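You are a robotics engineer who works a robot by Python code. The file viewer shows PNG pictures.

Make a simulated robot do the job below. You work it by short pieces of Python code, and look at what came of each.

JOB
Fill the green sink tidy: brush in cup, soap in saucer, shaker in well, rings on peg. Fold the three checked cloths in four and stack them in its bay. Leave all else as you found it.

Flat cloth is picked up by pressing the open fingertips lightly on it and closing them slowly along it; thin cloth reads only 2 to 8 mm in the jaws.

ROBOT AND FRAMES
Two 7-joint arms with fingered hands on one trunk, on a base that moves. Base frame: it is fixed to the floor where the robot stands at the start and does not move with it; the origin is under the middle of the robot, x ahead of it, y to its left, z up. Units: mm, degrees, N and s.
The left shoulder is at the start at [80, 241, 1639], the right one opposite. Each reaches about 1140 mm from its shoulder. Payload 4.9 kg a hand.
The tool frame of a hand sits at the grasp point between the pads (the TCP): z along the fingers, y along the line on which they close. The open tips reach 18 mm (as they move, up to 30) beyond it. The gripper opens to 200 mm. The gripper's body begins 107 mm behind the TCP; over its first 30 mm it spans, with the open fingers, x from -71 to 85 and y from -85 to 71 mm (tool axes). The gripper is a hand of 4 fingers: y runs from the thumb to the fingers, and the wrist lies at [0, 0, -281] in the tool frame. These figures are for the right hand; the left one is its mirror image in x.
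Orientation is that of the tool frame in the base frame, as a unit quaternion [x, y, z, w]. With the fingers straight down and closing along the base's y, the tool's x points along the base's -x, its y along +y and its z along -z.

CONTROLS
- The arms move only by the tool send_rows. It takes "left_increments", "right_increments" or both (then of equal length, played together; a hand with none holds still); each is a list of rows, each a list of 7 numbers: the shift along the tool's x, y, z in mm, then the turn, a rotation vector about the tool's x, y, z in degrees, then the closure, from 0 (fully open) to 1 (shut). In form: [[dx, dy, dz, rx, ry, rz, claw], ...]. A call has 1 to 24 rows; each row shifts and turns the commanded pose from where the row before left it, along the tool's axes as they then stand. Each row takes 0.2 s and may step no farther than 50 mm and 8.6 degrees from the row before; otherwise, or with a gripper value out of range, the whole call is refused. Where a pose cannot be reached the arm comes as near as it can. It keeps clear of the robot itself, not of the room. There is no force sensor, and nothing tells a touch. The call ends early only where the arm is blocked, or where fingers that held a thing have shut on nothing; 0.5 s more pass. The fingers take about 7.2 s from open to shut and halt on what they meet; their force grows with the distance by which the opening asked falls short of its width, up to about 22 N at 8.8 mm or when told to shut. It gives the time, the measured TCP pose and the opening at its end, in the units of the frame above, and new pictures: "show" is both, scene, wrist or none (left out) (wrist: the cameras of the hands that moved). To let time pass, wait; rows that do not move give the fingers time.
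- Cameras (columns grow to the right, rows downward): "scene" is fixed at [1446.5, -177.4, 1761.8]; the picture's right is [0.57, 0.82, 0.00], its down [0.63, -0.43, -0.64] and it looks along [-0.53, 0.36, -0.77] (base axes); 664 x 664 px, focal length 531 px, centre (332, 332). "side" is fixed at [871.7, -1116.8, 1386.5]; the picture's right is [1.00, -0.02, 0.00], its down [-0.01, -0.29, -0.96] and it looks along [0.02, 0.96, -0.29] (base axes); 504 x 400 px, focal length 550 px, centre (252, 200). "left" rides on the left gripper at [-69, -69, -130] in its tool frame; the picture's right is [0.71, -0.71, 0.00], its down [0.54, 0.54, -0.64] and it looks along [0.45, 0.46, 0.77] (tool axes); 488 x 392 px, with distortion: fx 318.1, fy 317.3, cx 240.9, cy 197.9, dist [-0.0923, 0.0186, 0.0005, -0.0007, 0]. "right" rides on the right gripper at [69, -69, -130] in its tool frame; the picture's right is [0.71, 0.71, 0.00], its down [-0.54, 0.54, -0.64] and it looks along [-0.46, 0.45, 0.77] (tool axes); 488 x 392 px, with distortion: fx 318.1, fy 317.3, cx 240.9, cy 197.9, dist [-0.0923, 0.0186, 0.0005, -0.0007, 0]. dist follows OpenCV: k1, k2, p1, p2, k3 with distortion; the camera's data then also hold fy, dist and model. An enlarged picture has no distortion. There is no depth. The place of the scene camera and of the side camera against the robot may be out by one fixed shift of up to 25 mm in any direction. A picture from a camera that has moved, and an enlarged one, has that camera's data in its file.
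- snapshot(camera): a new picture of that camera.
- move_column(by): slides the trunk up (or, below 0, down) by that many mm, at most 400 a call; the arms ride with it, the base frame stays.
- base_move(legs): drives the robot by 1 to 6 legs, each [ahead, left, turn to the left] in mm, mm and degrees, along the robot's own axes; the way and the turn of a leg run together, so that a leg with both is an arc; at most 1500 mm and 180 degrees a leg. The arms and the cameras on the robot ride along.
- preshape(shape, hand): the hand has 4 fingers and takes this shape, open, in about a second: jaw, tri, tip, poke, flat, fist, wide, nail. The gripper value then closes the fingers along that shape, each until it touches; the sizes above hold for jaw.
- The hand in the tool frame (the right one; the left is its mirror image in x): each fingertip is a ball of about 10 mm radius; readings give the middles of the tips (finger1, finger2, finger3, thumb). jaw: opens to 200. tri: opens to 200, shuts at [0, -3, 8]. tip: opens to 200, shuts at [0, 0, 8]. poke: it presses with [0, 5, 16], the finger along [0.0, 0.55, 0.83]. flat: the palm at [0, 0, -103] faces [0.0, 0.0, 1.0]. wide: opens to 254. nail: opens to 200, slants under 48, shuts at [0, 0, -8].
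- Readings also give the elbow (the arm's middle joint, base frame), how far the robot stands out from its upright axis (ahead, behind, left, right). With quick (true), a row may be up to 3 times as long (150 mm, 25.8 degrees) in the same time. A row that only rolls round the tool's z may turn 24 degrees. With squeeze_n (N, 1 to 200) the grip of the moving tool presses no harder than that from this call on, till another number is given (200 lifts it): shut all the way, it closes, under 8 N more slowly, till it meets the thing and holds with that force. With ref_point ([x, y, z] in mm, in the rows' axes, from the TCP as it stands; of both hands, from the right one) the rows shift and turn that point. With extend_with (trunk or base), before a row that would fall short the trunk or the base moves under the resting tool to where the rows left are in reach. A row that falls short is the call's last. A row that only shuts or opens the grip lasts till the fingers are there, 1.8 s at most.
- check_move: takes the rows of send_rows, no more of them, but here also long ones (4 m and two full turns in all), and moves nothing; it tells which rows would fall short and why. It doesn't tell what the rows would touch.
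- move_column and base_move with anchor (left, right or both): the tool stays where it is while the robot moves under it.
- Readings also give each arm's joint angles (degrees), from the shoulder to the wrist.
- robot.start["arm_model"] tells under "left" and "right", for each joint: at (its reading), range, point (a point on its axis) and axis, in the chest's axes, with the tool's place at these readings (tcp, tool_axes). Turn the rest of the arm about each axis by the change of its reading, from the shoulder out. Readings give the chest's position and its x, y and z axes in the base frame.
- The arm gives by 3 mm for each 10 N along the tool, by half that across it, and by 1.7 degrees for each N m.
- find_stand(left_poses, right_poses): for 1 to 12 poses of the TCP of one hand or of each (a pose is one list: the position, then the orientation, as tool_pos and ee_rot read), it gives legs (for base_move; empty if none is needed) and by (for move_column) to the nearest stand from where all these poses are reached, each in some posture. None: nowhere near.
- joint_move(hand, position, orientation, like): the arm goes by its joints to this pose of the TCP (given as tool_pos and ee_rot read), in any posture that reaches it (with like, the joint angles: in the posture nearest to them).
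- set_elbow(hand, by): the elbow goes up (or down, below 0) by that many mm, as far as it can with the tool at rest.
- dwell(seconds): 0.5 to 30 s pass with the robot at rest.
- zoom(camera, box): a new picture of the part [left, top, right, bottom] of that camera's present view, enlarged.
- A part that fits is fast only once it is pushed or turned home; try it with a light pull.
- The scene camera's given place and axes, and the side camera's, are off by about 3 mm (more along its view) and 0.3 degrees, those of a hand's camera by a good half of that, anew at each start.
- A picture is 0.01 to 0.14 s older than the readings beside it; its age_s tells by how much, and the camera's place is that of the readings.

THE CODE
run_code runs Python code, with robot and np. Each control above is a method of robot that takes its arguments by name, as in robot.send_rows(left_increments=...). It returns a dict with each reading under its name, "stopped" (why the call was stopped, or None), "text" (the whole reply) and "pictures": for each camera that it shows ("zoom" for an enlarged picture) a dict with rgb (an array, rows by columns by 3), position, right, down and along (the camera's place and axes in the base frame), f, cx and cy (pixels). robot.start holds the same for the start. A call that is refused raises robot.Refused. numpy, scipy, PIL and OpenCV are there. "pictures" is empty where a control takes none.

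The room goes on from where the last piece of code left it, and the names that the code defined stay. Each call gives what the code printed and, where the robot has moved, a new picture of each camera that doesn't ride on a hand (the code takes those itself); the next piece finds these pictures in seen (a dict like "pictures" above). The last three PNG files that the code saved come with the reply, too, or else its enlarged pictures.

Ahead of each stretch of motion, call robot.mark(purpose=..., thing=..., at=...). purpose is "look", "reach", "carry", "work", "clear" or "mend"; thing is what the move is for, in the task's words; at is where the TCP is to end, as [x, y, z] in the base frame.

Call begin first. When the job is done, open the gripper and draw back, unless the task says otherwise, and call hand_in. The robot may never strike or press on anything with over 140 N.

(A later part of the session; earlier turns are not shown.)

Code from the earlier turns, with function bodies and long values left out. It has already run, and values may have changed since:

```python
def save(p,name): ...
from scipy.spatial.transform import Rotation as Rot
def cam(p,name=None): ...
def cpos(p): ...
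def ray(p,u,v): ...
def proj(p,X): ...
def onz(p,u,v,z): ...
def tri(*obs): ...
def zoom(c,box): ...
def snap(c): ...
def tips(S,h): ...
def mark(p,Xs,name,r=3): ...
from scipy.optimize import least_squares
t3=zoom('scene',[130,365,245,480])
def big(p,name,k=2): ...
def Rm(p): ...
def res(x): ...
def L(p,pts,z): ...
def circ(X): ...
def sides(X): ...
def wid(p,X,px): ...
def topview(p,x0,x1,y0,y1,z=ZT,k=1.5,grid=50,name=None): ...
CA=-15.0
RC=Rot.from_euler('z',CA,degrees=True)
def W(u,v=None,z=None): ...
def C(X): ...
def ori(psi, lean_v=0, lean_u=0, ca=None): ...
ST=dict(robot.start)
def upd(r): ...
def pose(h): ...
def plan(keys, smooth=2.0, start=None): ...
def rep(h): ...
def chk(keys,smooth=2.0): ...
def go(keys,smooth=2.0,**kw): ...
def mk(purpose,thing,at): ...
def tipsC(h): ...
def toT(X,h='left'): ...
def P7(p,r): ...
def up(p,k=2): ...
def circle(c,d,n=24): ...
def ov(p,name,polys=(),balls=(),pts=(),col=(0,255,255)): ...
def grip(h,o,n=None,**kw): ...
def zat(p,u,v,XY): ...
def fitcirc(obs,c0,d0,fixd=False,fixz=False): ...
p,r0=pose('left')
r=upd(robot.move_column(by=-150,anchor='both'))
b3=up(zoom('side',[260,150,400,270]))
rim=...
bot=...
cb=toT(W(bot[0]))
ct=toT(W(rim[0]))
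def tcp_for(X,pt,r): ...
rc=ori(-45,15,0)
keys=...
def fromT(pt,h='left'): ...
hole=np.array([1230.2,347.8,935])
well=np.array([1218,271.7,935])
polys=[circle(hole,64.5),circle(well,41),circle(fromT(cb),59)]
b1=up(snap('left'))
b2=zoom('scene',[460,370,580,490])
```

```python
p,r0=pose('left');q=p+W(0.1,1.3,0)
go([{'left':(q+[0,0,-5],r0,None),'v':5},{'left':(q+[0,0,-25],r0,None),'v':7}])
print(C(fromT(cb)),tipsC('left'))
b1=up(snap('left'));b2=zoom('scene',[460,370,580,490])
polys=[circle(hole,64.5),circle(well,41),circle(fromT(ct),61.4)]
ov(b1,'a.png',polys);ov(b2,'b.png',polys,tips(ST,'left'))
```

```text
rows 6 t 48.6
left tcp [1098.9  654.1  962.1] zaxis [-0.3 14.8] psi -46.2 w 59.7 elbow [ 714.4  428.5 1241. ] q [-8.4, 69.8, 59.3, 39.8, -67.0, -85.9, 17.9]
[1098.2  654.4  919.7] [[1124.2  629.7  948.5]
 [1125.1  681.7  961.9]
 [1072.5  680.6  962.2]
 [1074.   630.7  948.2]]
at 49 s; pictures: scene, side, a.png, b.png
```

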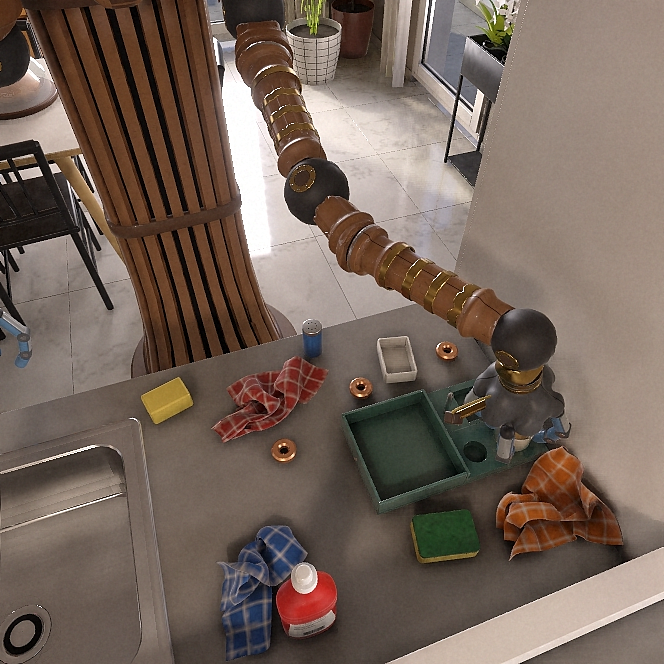

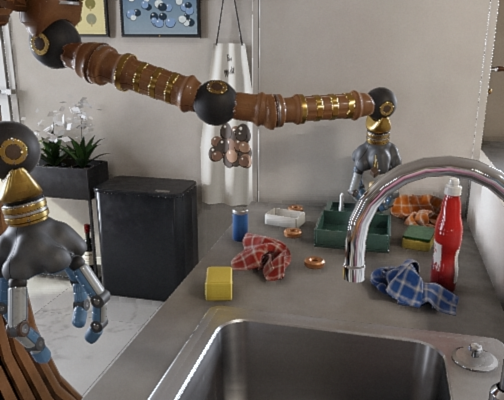

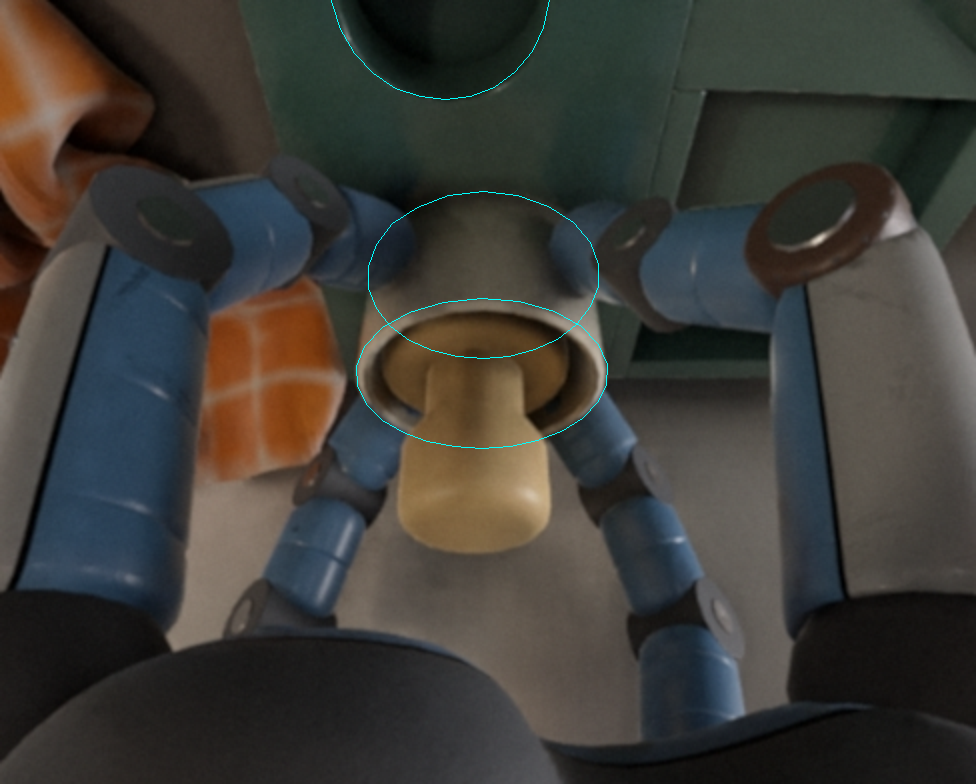

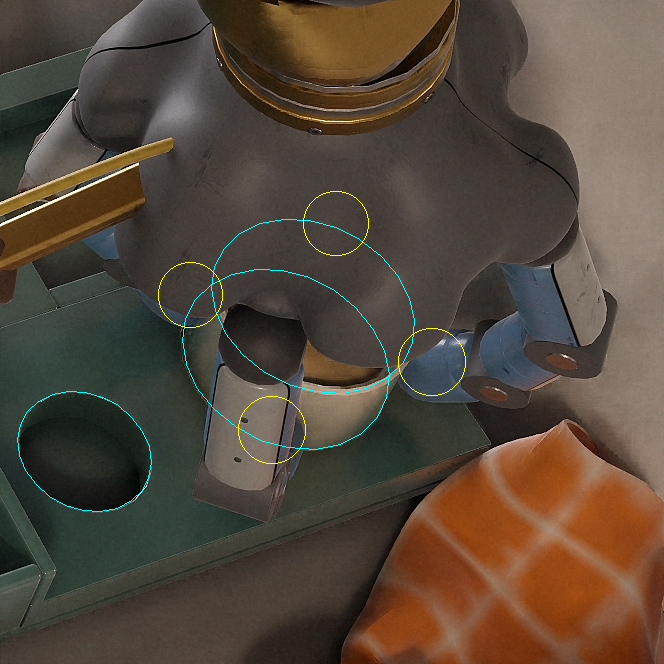

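```python
p,r0=pose('left')
mk('clear','cup with the brush',p+[0,0,80])
soap=np.array([818.7,-125.7,948]);soapC=C(soap)
go([{'left':(p,r0,68)},{'left':(p+W(0,-1,40),r0,68),'v':20},{'left':(p+W(0,-8,82),r0,68),'v':30}],smooth=1.5)
mk('reach','soap',W(soapC[0],soapC[1],949))
keys=[{'left':(W(1060,540,1060),ori(-50,10),75)},{'left':(W(soapC[0]+10,soapC[1]+20,1020),ori(-74.3),100)},{'left':(W(soapC[0],soapC[1],985),ori(-74.3),100),'v':25}]
chk(keys);go(keys)
def rect(c,a,b,ang):
    R=Rot.from_euler('z',ang+CA,degrees=True);return np.array(c)+R.apply([[a/2,b/2,0],[-a/2,b/2,0],[-a/2,-b/2,0],[a/2,-b/2,0],[a/2,b/2,0]])
polys=[rect(soap+[0,0,-3],78,50,105.7),rect(soap+[0,0,-35],78,50,105.7)]
ov(up(snap('left')),'a.png',polys);ov(t3,'b.png',polys);save(zoom('scene',[425,365,555,495]),'c.png')
```

```text
rows 9 t 51.0
left tcp [1099.2  645.6 1044.6] zaxis [-0.1 14.8] psi -46.4 w 69.0 elbow [ 722.1  407.8 1271. ] q [-10.9, 73.6, 58.4, 45.8, -68.7, -92.2, 14.2]
rows 18
every row is in reach
left fingertips at the last pose, as now bent (base frame): [[822.0, -170.0, 975.0], [865.0, -126.0, 975.0], [820.0, -84.0, 975.0], [778.0, -128.0, 976.0]]
rows 18 t 55.0
left tcp [826.   89.7 982.8] zaxis [0.1 0.5] psi -73.9 w 99.8 elbow [ 415.1   38.8 1221. ] q [-79.8, 69.2, 82.7, 93.6, -69.6, -97.9, 3.2]
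at 55 s; pictures: scene, side, a.png, b.png, c.png
```

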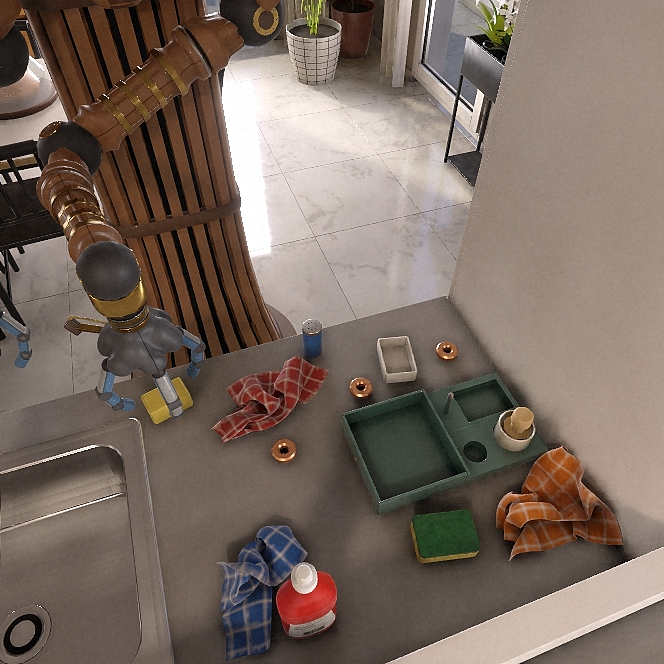

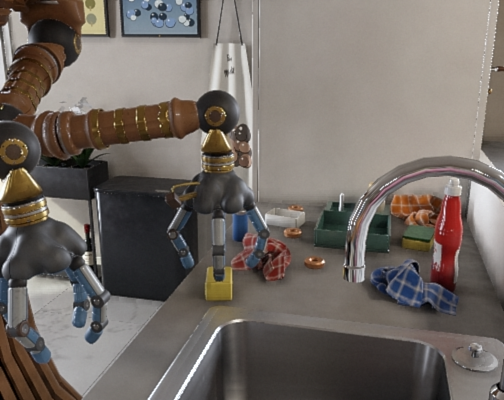

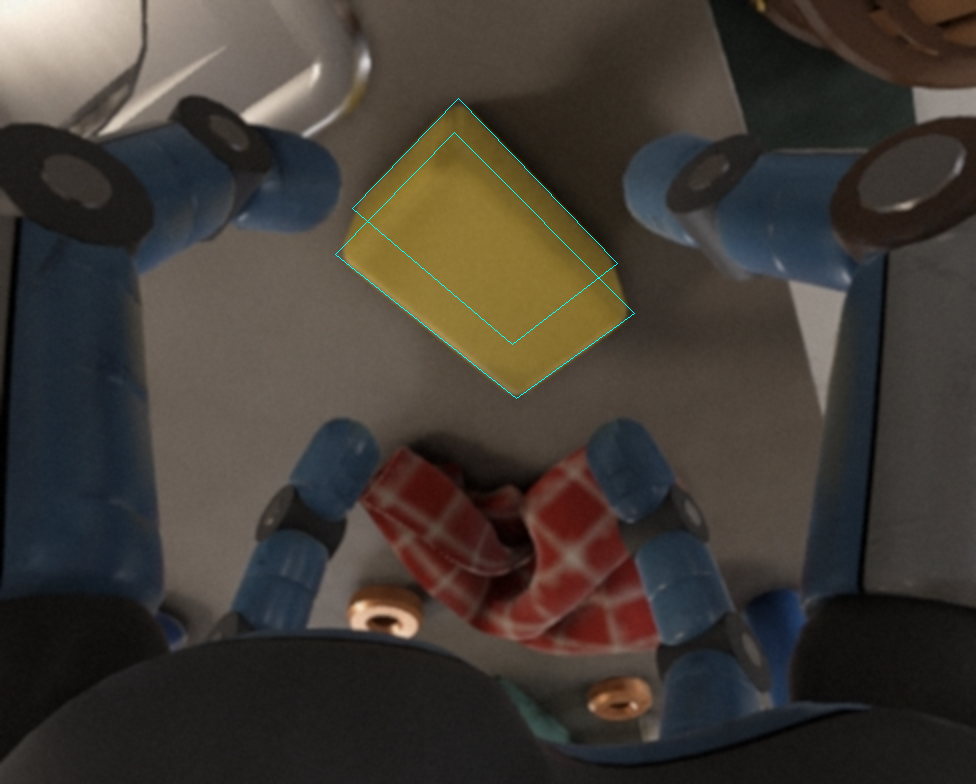

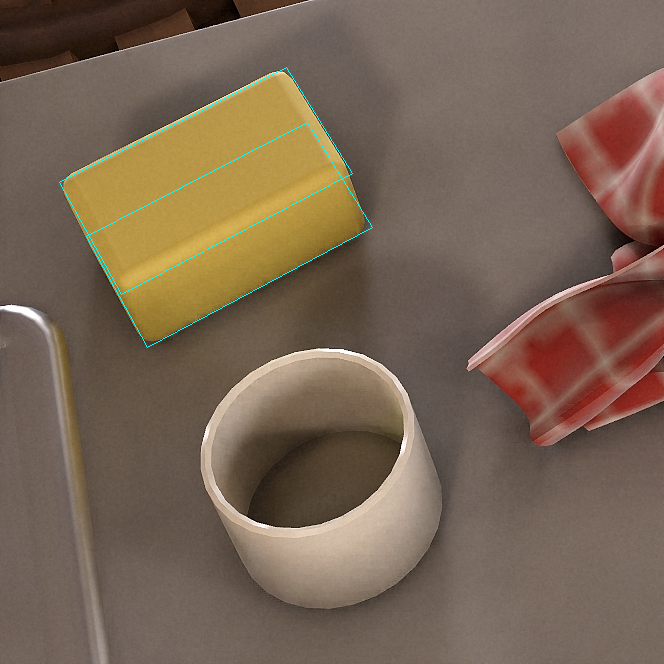

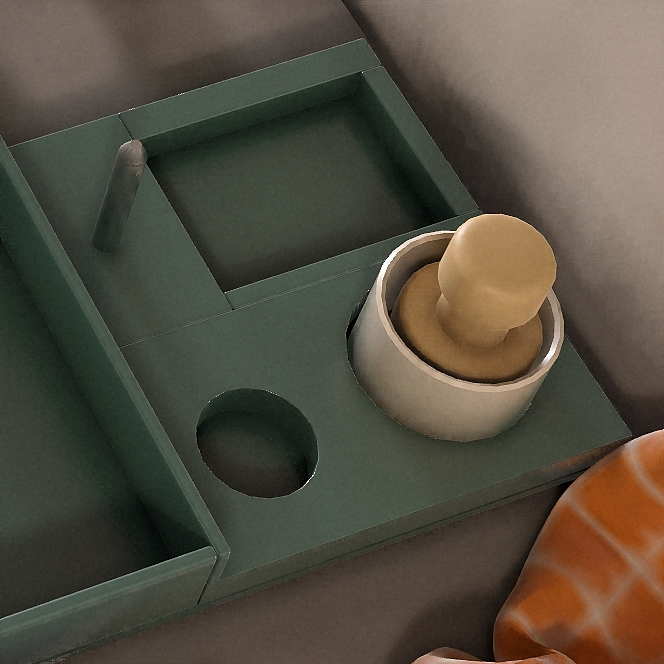

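```python
go([{'left':(W(soapC[0],soapC[1],949),ori(-74.3),92),'v':15}])
grip('left',38);print(tipsC('left'));rep('left')
sau=np.array([980.6,288.8,939.3]);sauC=C(sau);print(sauC)
sc_=toT(soap);print(sc_)
mk('carry','soap',W(sauC[0],sauC[1],958))
rs=ori(-12.6)
keys=[{'left':(W(soapC[0]+5,soapC[1]+5,1000),ori(-74.3),None),'v':28},{'left':(W(905,390,1020),ori(-28),None)},{'left':(W(sauC[0],sauC[1],995),rs,None),'v':35}]
go(keys)
polys=[rect(sau,90.5,63.4,-12.6),rect(sau,84.5,55.5,-12.6),rect(fromT(sc_)+[0,0,-3],78,50,-12.6),rect(fromT(sc_)+[0,0,-35],78,50,-12.6)]
b1=up(snap('left'));b2=zoom('scene',[340,285,460,405]);b3=up(zoom('side',[235,160,335,240]))
ov(b1,'a.png',polys);ov(b2,'b.png',polys);ov(b3,'c.png',polys)
```

```text
rows 5 t 56.3
left tcp [823.   90.7 949.2] zaxis [-0.2 -0. ] psi -74.4 w 91.3 elbow [ 411.4   45.  1203. ] q [-80.1, 66.9, 84.6, 92.9, -66.8, -96.3, 3.4]
grip None 57.6 60.5 [[-44.6, 0.5, 8.0], [0.7, 32.0, 5.3], [45.0, -1.1, 8.6], [-0.4, -32.1, 5.5]]
[[835.4  47.7 940.7]
 [853.5  99.9 943.3]
 [809.7 133.6 940.1]
 [792.1  81.5 943.3]]
left tcp [822.9  90.6 948.7] zaxis [-0.2 -0. ] psi -74.4 w 60.5 elbow [ 411.4   45.  1203. ] q [-80.1, 66.8, 84.6, 92.9, -66.7, -96.3, 3.3]
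[872.4 532.8 939.3]
[-0.2  0.4  0.7]
rows 15 t 61.1
left tcp [873.  533.  993.6] zaxis [0.2 0. ] psi -12.8 w 60.1 elbow [ 636.3  198.5 1233. ] q [-42.2, 71.1, 86.6, 103.0, -71.9, -97.5, 16.3]
at 61 s; pictures: scene, side, a.png, b.png, c.png
```

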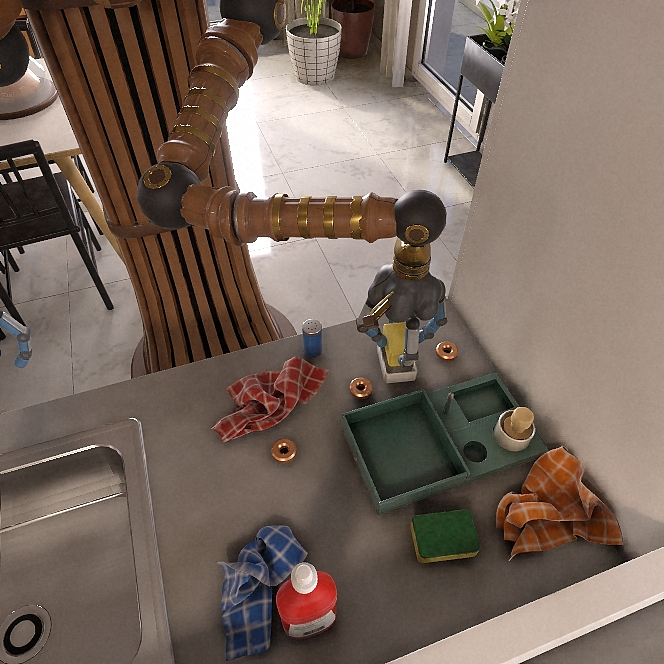

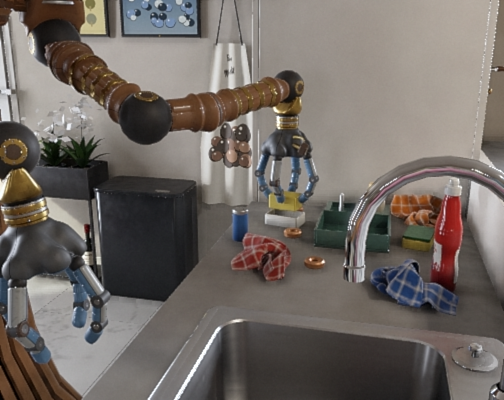

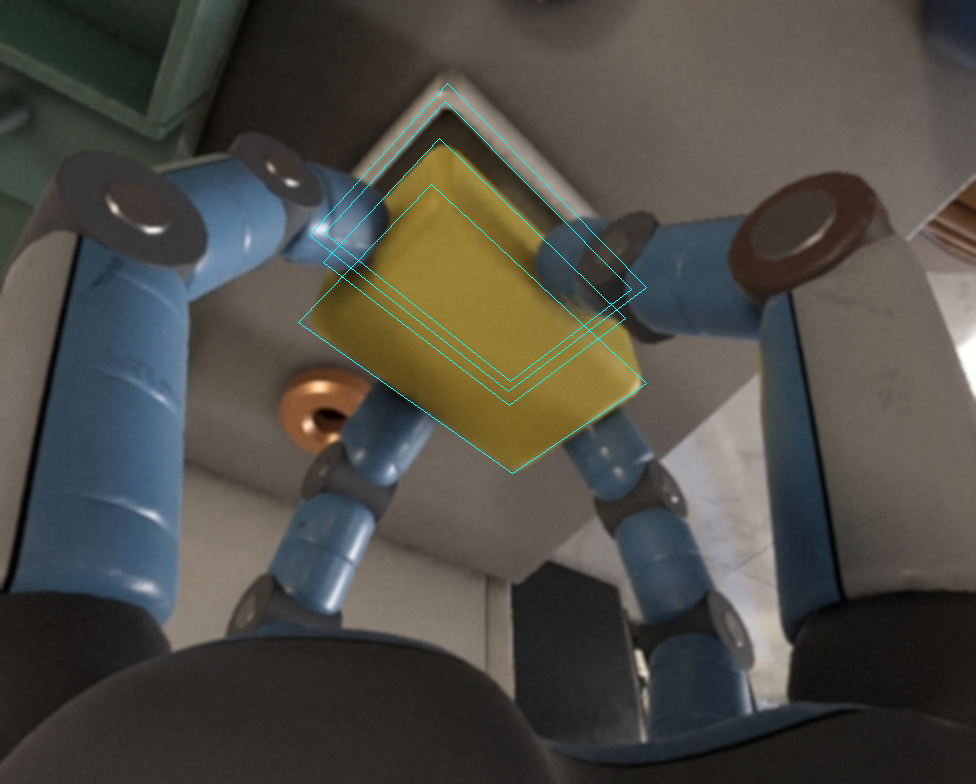

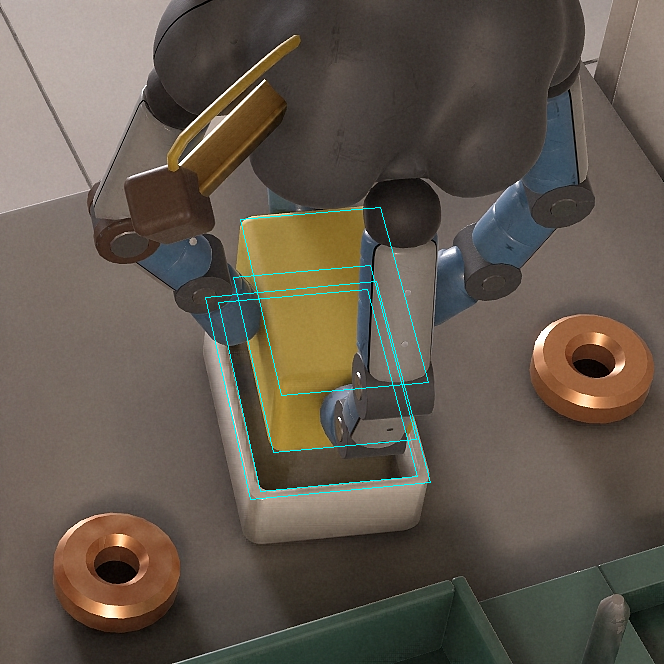

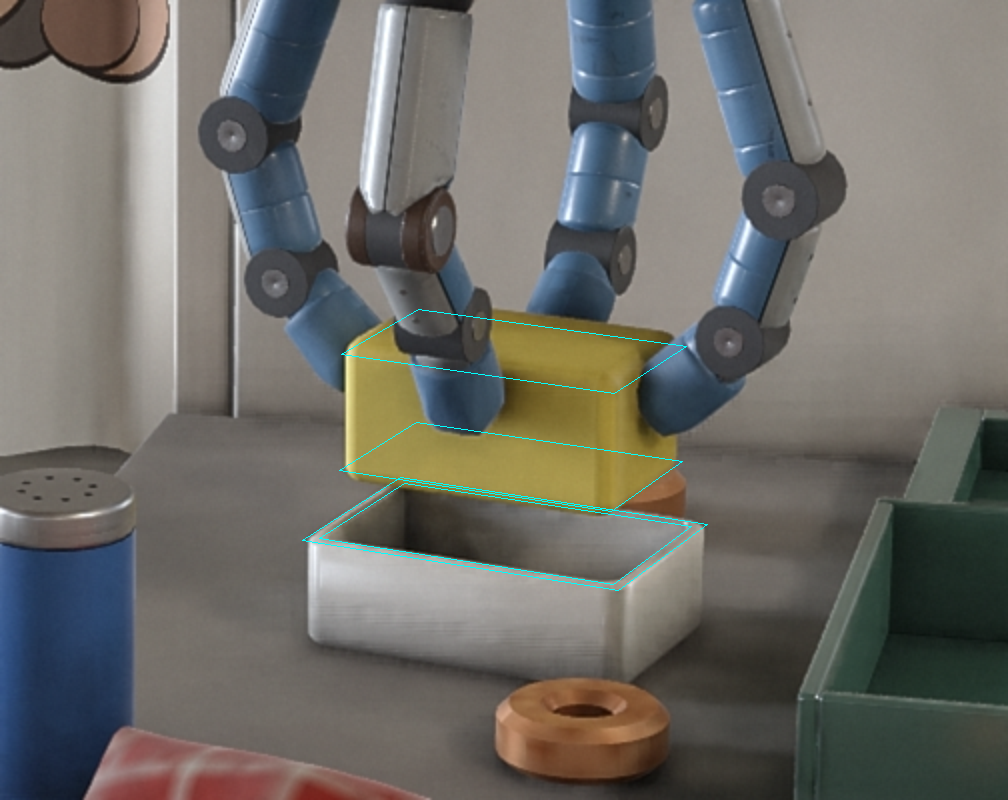

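```python
go([{'left':(W(sauC[0]+0.2,sauC[1],975),rs,None),'v':12},{'left':(W(sauC[0]+0.2,sauC[1],960),rs,None),'v':7}])
print(tipsC('left'))
ax=np.array([np.cos(np.radians(-12.6)),np.sin(np.radians(-12.6)),0]);gp=sauC+14*ax
mk('reach','saucer',W(gp[0],gp[1],940))
p,r0=pose('left')
go([{'left':(p,r0,66)},{'left':(p+[0,0,3],r0,86)},{'left':(p+[0,0,10],ori(-2),106)},{'left':(W(gp[0],gp[1],968),ori(32.4),108)}])
polys=[rect(sau,90.5,63.4,-12.6),rect(sau+[0,0,-28],90.5,63.4,-12.6),rect(sau+[0,0,9],76,50,-12.6)]
b1=up(snap('left'));b2=zoom('scene',[340,285,460,405]);b3=up(zoom('side',[235,160,335,240]))
ov(b1,'a.png',polys);ov(b2,'b.png',polys,tips(ST,'left'));ov(b3,'c.png',polys,tips(ST,'left'))
```

```text
rows 6 t 62.8
left tcp [873.5 532.6 959.7] zaxis [-0.1 -0.3] psi -12.8 w 60.1 elbow [ 632.1  202.5 1216. ] q [-42.3, 68.9, 88.7, 101.5, -69.2, -95.9, 17.3]
[[917.1 523.2 951.7]
 [879.9 564.  954.2]
 [829.5 541.8 951.7]
 [865.9 500.6 954. ]]
rows 19 t 68.1
left tcp [885.5 530.1 967.6] zaxis [ 0.  -0.1] psi 32.8 w 106.5 elbow [ 642.6  198.1 1250.1] q [-41.8, 73.7, 91.6, 99.8, -73.4, -91.4, 62.8]
at 68 s; pictures: scene, side, a.png, b.png, c.png
```

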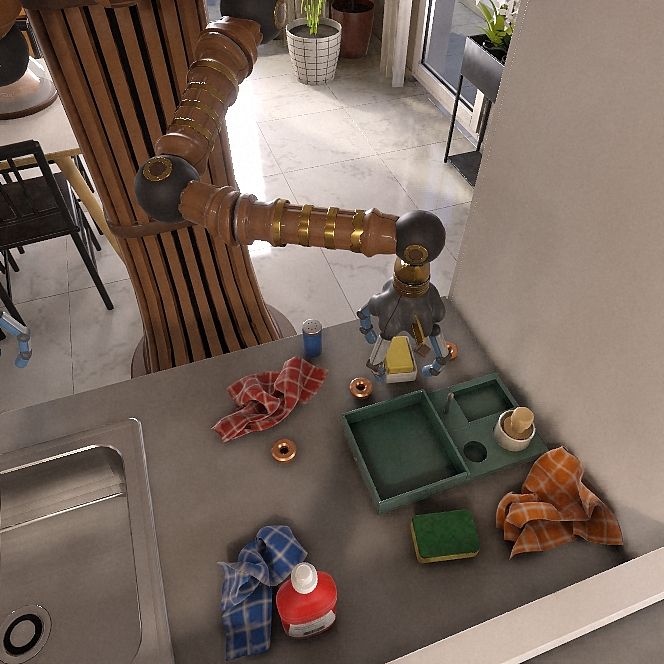

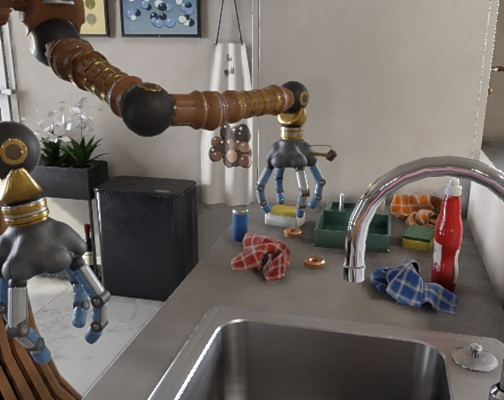

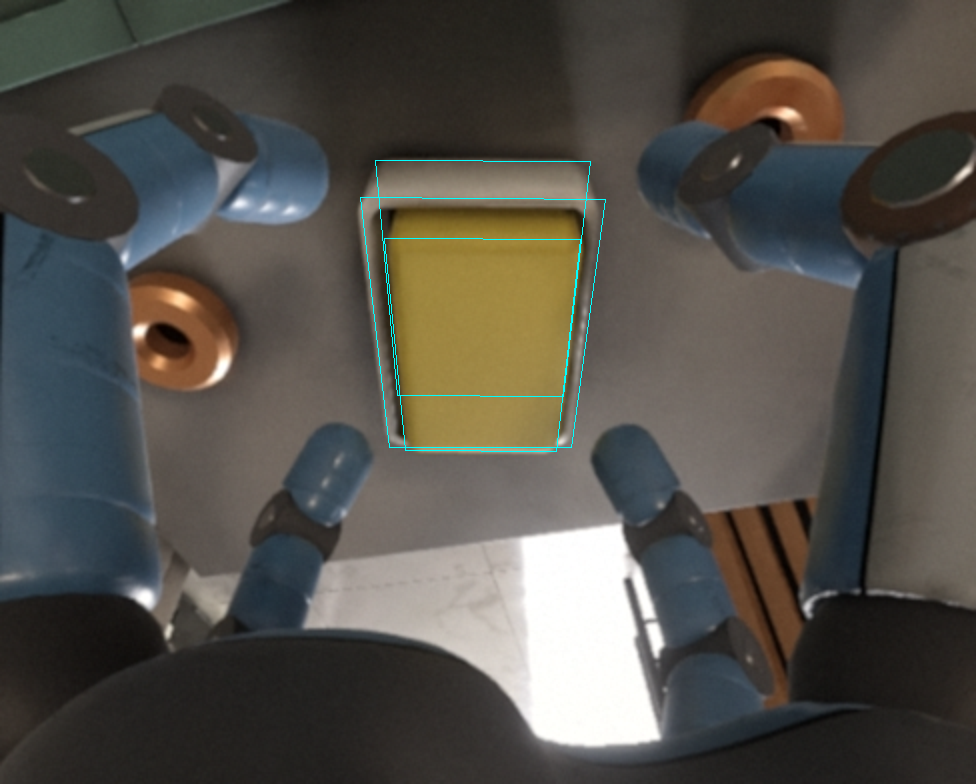

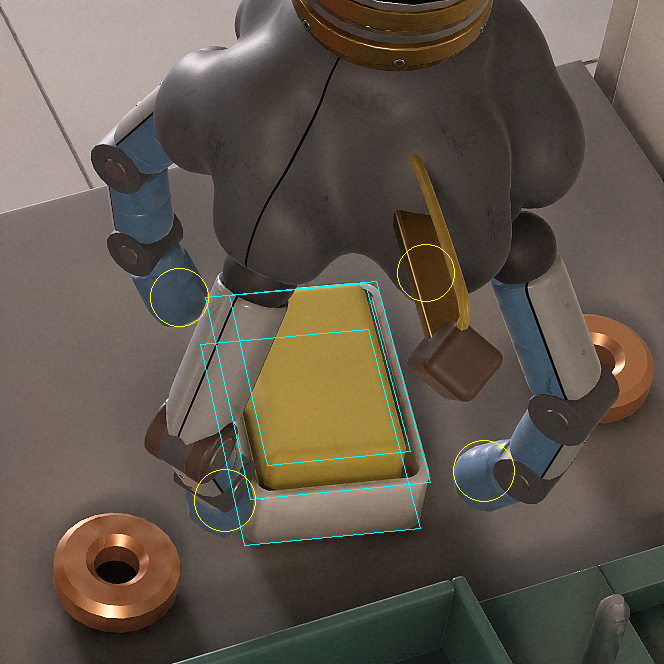

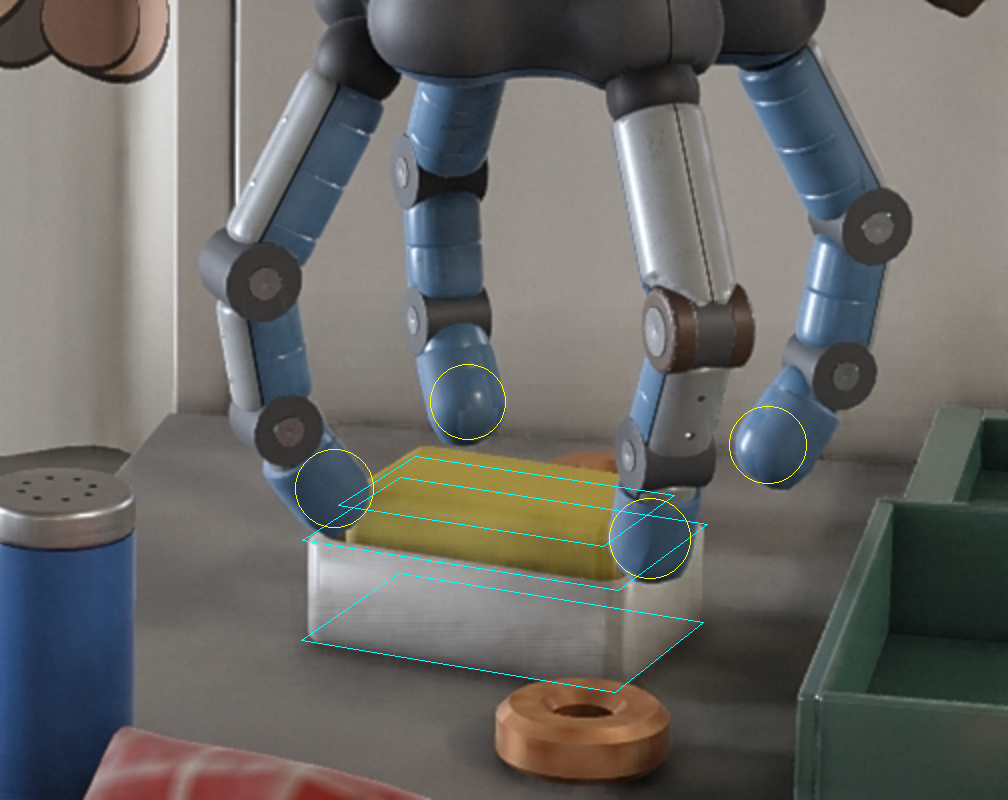

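```python
go([{'left':(W(gp[0],gp[1],940),ori(32.4),108),'v':10}])
grip('left',82);print(tipsC('left'));rep('left')
b1=up(snap('left'));b2=zoom('scene',[340,285,460,405]);b3=up(zoom('side',[235,160,335,240]))
ov(b1,'a.png',polys);ov(b2,'b.png',polys,tips(ST,'left'));ov(b3,'c.png',polys,tips(ST,'left'))
```

```text
rows 5 t 69.3
left tcp [886.6 529.3 940.3] zaxis [0. 0.] psi 32.2 w 106.5 elbow [ 639.   200.2 1235. ] q [-41.8, 71.8, 93.0, 98.4, -71.4, -89.9, 63.3]
grip None 70.4 85.0 [[-45.2, -2.7, 4.6], [-3.4, 51.3, 6.1], [48.1, -6.5, 5.3], [1.3, -43.5, 4.5]]
[[926.4 551.2 935.5]
 [862.2 574.5 933.9]
 [849.5 498.2 934.6]
 [908.8 491.9 935.5]]
left tcp [886.7 529.3 940. ] zaxis [0.1 0. ] psi 32.2 w 85.0 elbow [ 639.   200.2 1235. ] q [-41.9, 71.8, 93.0, 98.4, -71.3, -89.9, 63.2]
at 70 s; pictures: scene, side, a.png, b.png, c.png
```

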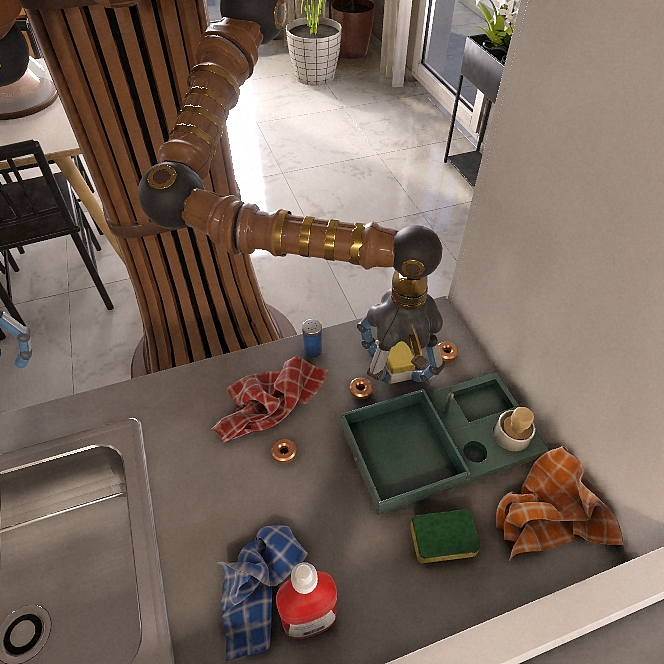

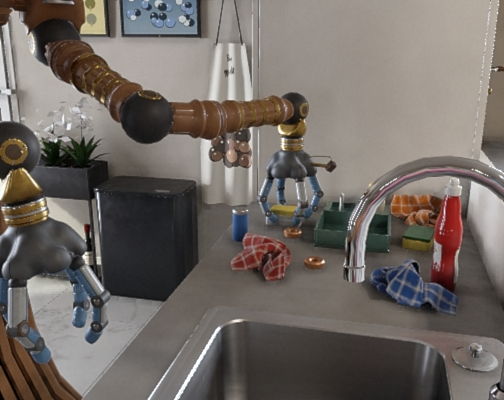

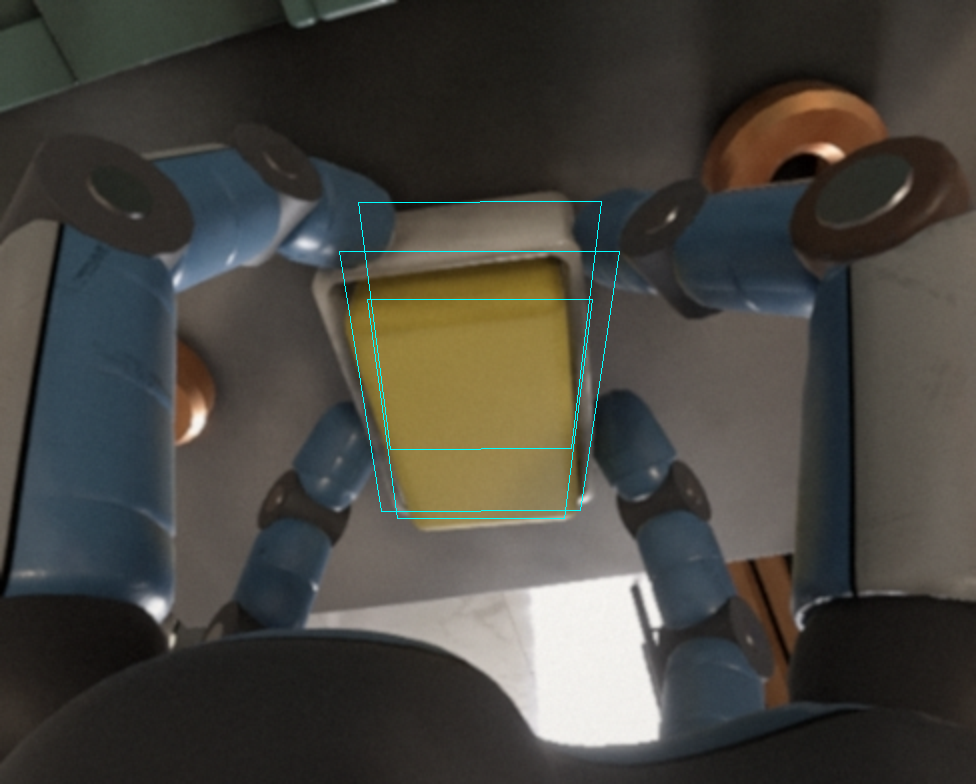

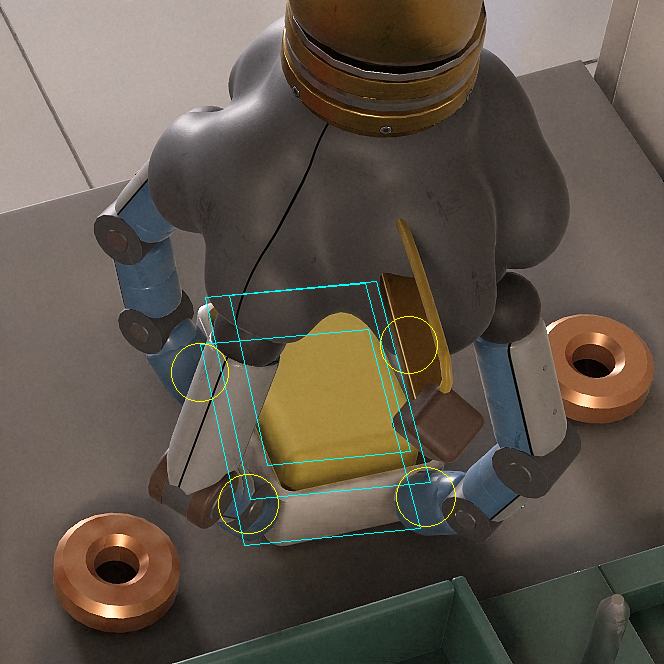

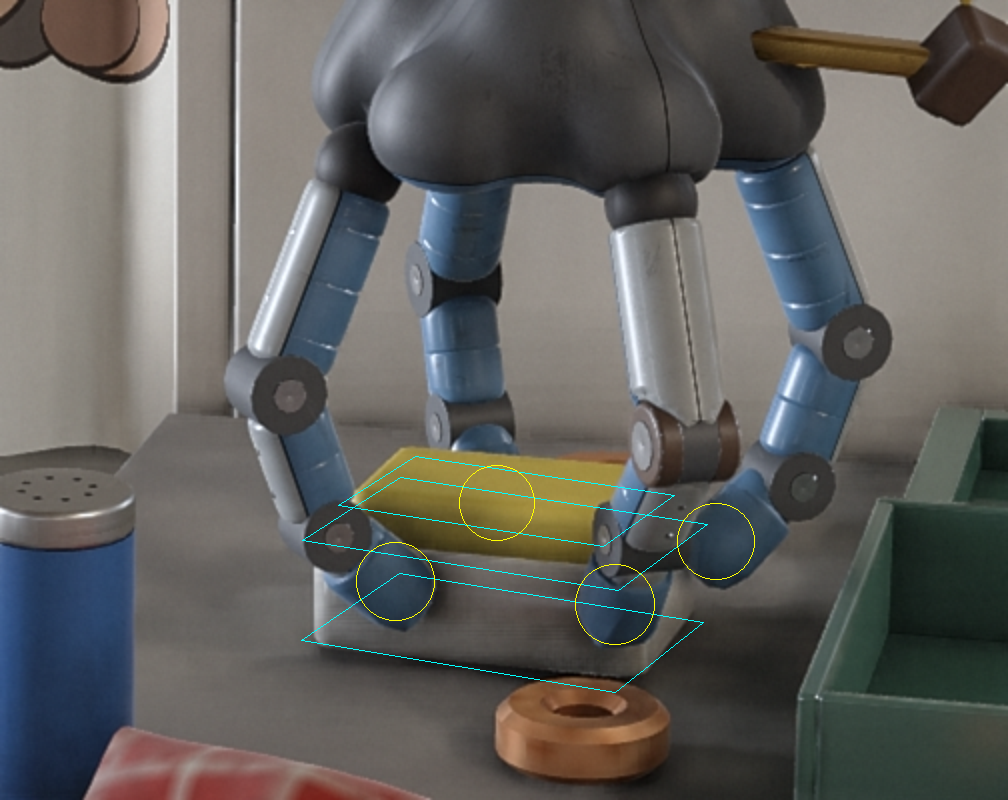

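```python
zl=up(zoom('left',[130,70,330,280]));save(zl,'a.png');print(zl['f'])
```

```text
1157.4
at 70 s; pictures: a.png
```

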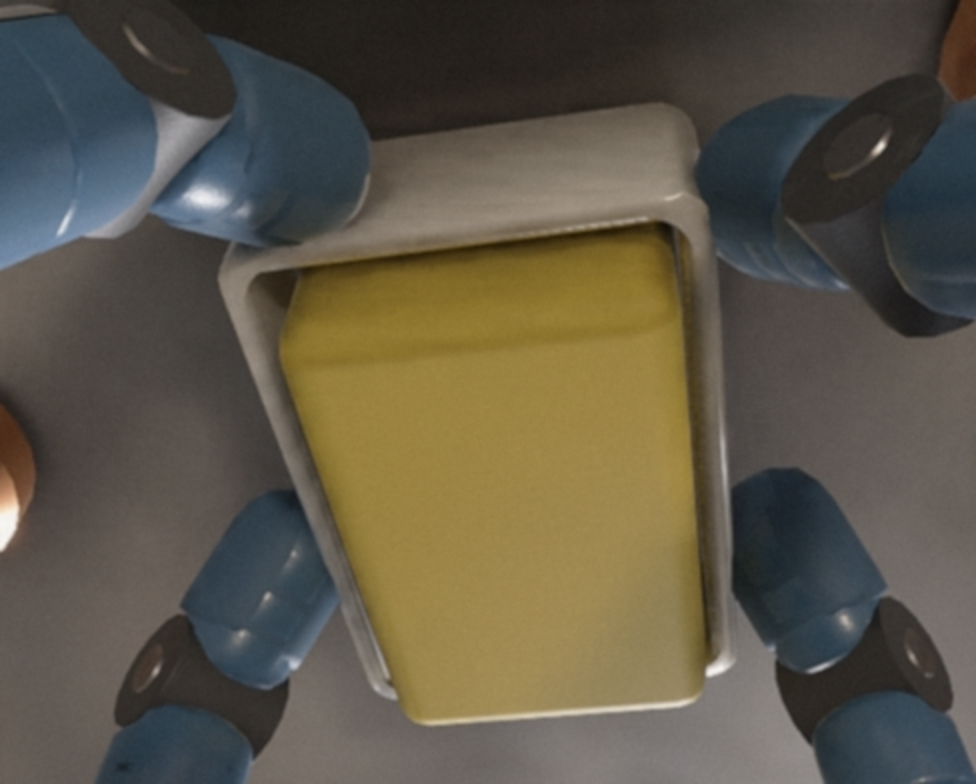

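```python
def fitedges(obs,c0,yaw0,prior=(50,50,3,50,3,3)):
    # obs: (pic, A, B, pts): edge from A to B in the thing's frame
    def f(x):
        R=RC*Rot.from_euler('xyz',[x[4],x[5],x[3]],degrees=True);r=[]
        for p,A,B,pts in obs:
            a=x[:3]+R.apply(A);b=x[:3]+R.apply(B)
            for q in pts:
                o,d=ray(p,*q);n=np.cross(d,b-a);n/=np.linalg.norm(n);r.append((a-o)@n)
        return np.r_[r,(x-x0)/np.array(prior)*0.5]
    x0=np.r_[c0,yaw0,0,0];s=least_squares(f,x0)
    print('fit',C(s.x[:3]),s.x[3:],np.round(s.fun[:-6],1))
    return s.x[:3],RC*Rot.from_euler('xyz',[s.x[4],s.x[5],s.x[3]],degrees=True)
a,b=45.2,31.6
sp,sR=fitedges([(zl,[-a,b,-.5],[a,b,-.5],[(225,300),(290,475),(365,670)]),(zl,[-a,-b,-.5],[a,-b,-.5],[(716,270),(728,480),(736,645)]),
 (zl,[a-3.3,-b,0],[a-3.3,b,0],[(280,270),(450,246),(650,219)]),(zl,[a,-b,-27],[a,b,-27],[(380,139),(520,121),(650,103)]),(zl,[-a,-b,-.5],[-a,b,-.5],[(393,699),(712,675)])],sau,-5)
def box(p,R,a,b,z): return p+R.apply([[a,b,z],[-a,b,z],[-a,-b,z],[a,-b,z],[a,b,z]])
pp=[box(sp,sR,a,b,0),box(sp,sR,a,b,-28)]
ov(b3,'c.png',pp);ov(b2,'b.png',pp)
```

```text
fit [873.1 534.8 940.2] [-4.  -1.3 -0.7] [-0.   0.1 -0.1 -0.  -0.1  0.1  0.3 -0.  -0.2 -0.1  0.   0.  -0.1  0.2]
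at 70 s; pictures: c.png, b.png
```

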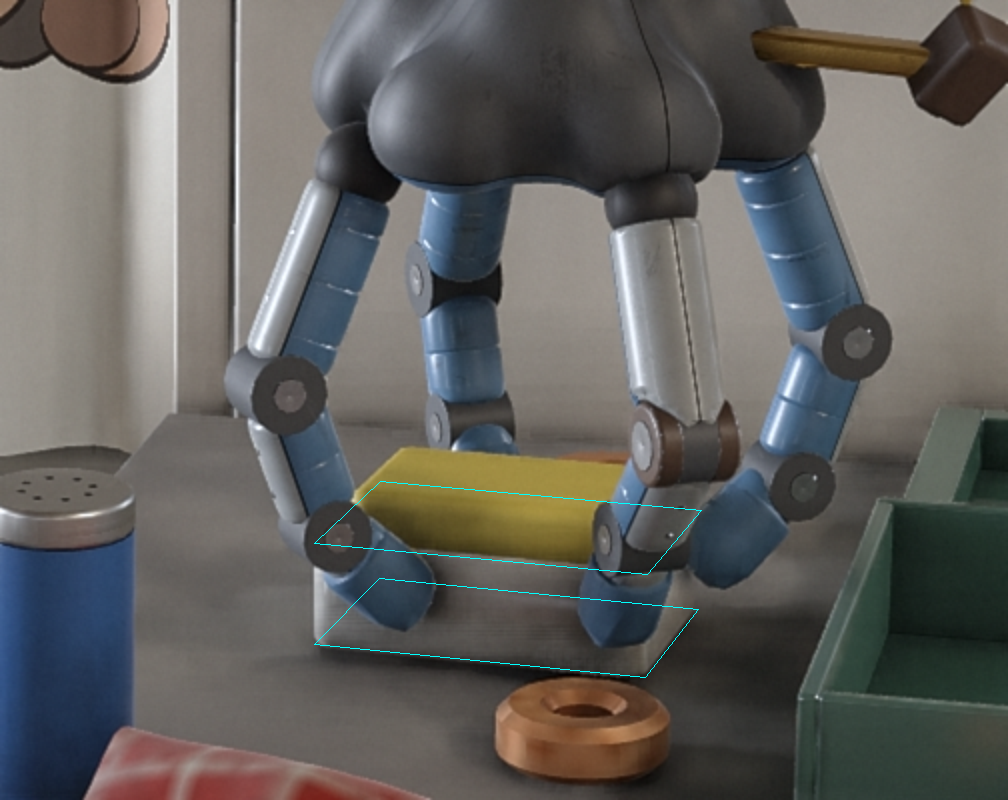

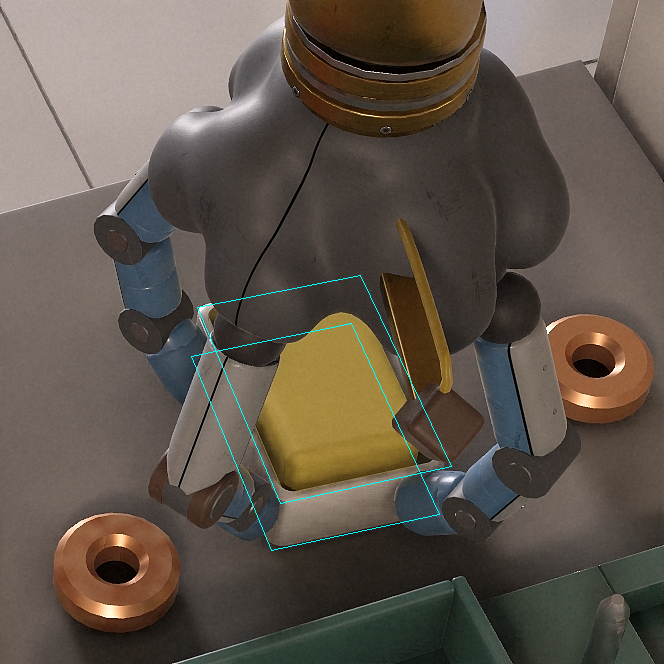

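```python
sC=C(sp);ax=np.array([np.cos(np.radians(-4)),np.sin(np.radians(-4)),0]);gp=sC+2.5*ax
mk('mend','saucer',W(gp[0],gp[1],938.5))
p,r0=pose('left')
go([{'left':(p,r0,108)},{'left':((p+W(gp[0],gp[1],940))/2,ori(36.6,0,-2),114),'v':5},{'left':(W(gp[0],gp[1],938.5),ori(41,0.3,-4),110),'v':5}],smooth=1.5)
print(tipsC('left'))
zl=up(zoom('left',[130,70,330,280]));ov(zl,'a.png',[box(sp,sR,a,b,0),box(sp,sR,a,b,-28)],tips(ST,'left'))
```

```text
rows 9 t 73.7
left tcp [875.3 534.3 938.9] zaxis [-4.3  0.3] psi 40.8 w 110.4 elbow [ 644.7  205.9 1240. ] q [-40.7, 72.6, 93.4, 96.5, -76.0, -90.7, 72.5]
[[923.5 577.1 928.4]
 [832.3 583.7 934.3]
 [825.6 492.1 934.9]
 [917.2 485.1 927.5]]
at 74 s; pictures: scene, side, a.png
```

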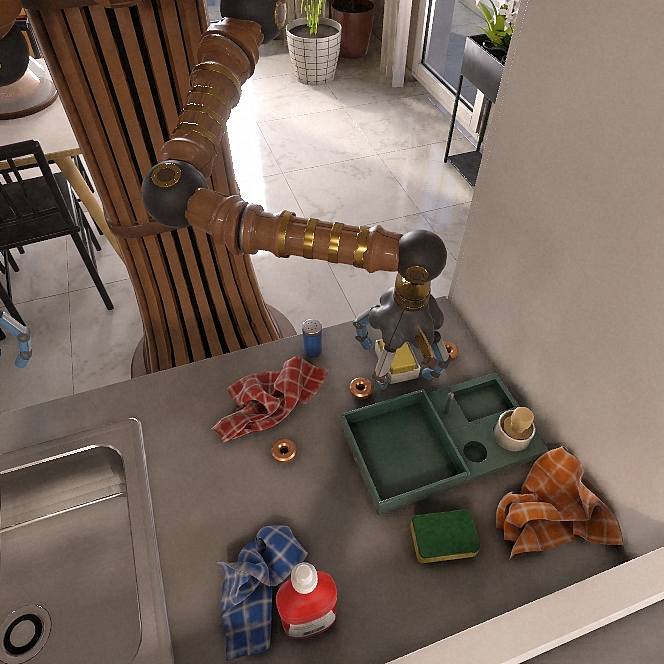

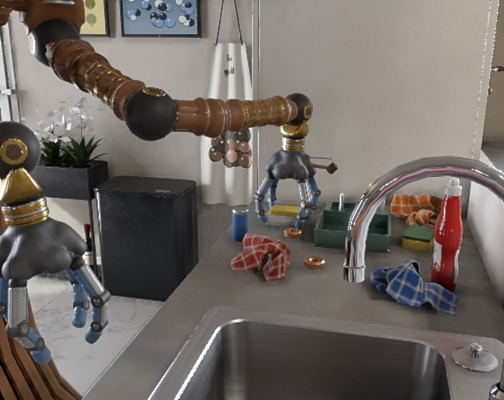

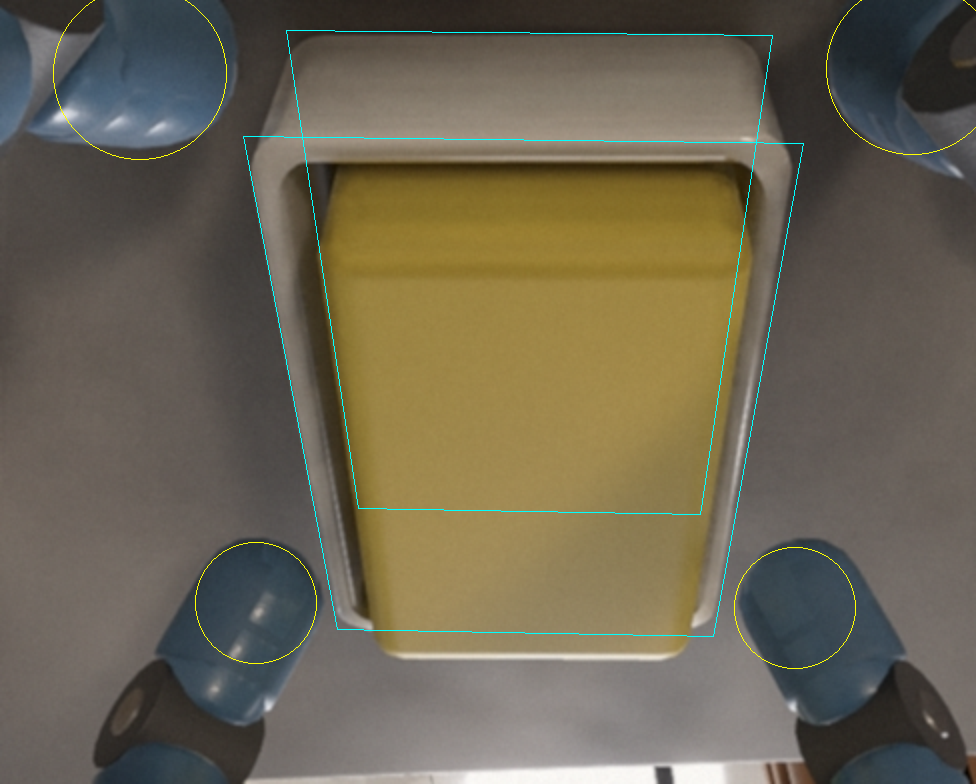

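```python
grip('left',84,squeeze_n=10);print(tipsC('left'));rep('left')
zl=up(zoom('left',[120,60,360,290]));ov(zl,'a.png',[box(sp,sR,a,b,0),box(sp,sR,a,b,-28)],tips(ST,'left'))
```

```text
grip None 74.8 93.6 [[-55.0, 2.0, 6.8], [-1.2, 54.3, 6.7], [54.0, -0.9, 7.3], [0.1, -55.6, 6.7]]
[[915.  571.7 928.7]
 [840.3 576.  934.4]
 [834.7 498.2 933.9]
 [911.1 492.1 928.7]]
left tcp [875.4 534.2 938.3] zaxis [-4.3  0.3] psi 40.8 w 93.6 elbow [ 644.7  205.9 1240. ] q [-40.7, 72.6, 93.5, 96.5, -75.9, -90.7, 72.5]
at 75 s; pictures: scene, side, a.png
```

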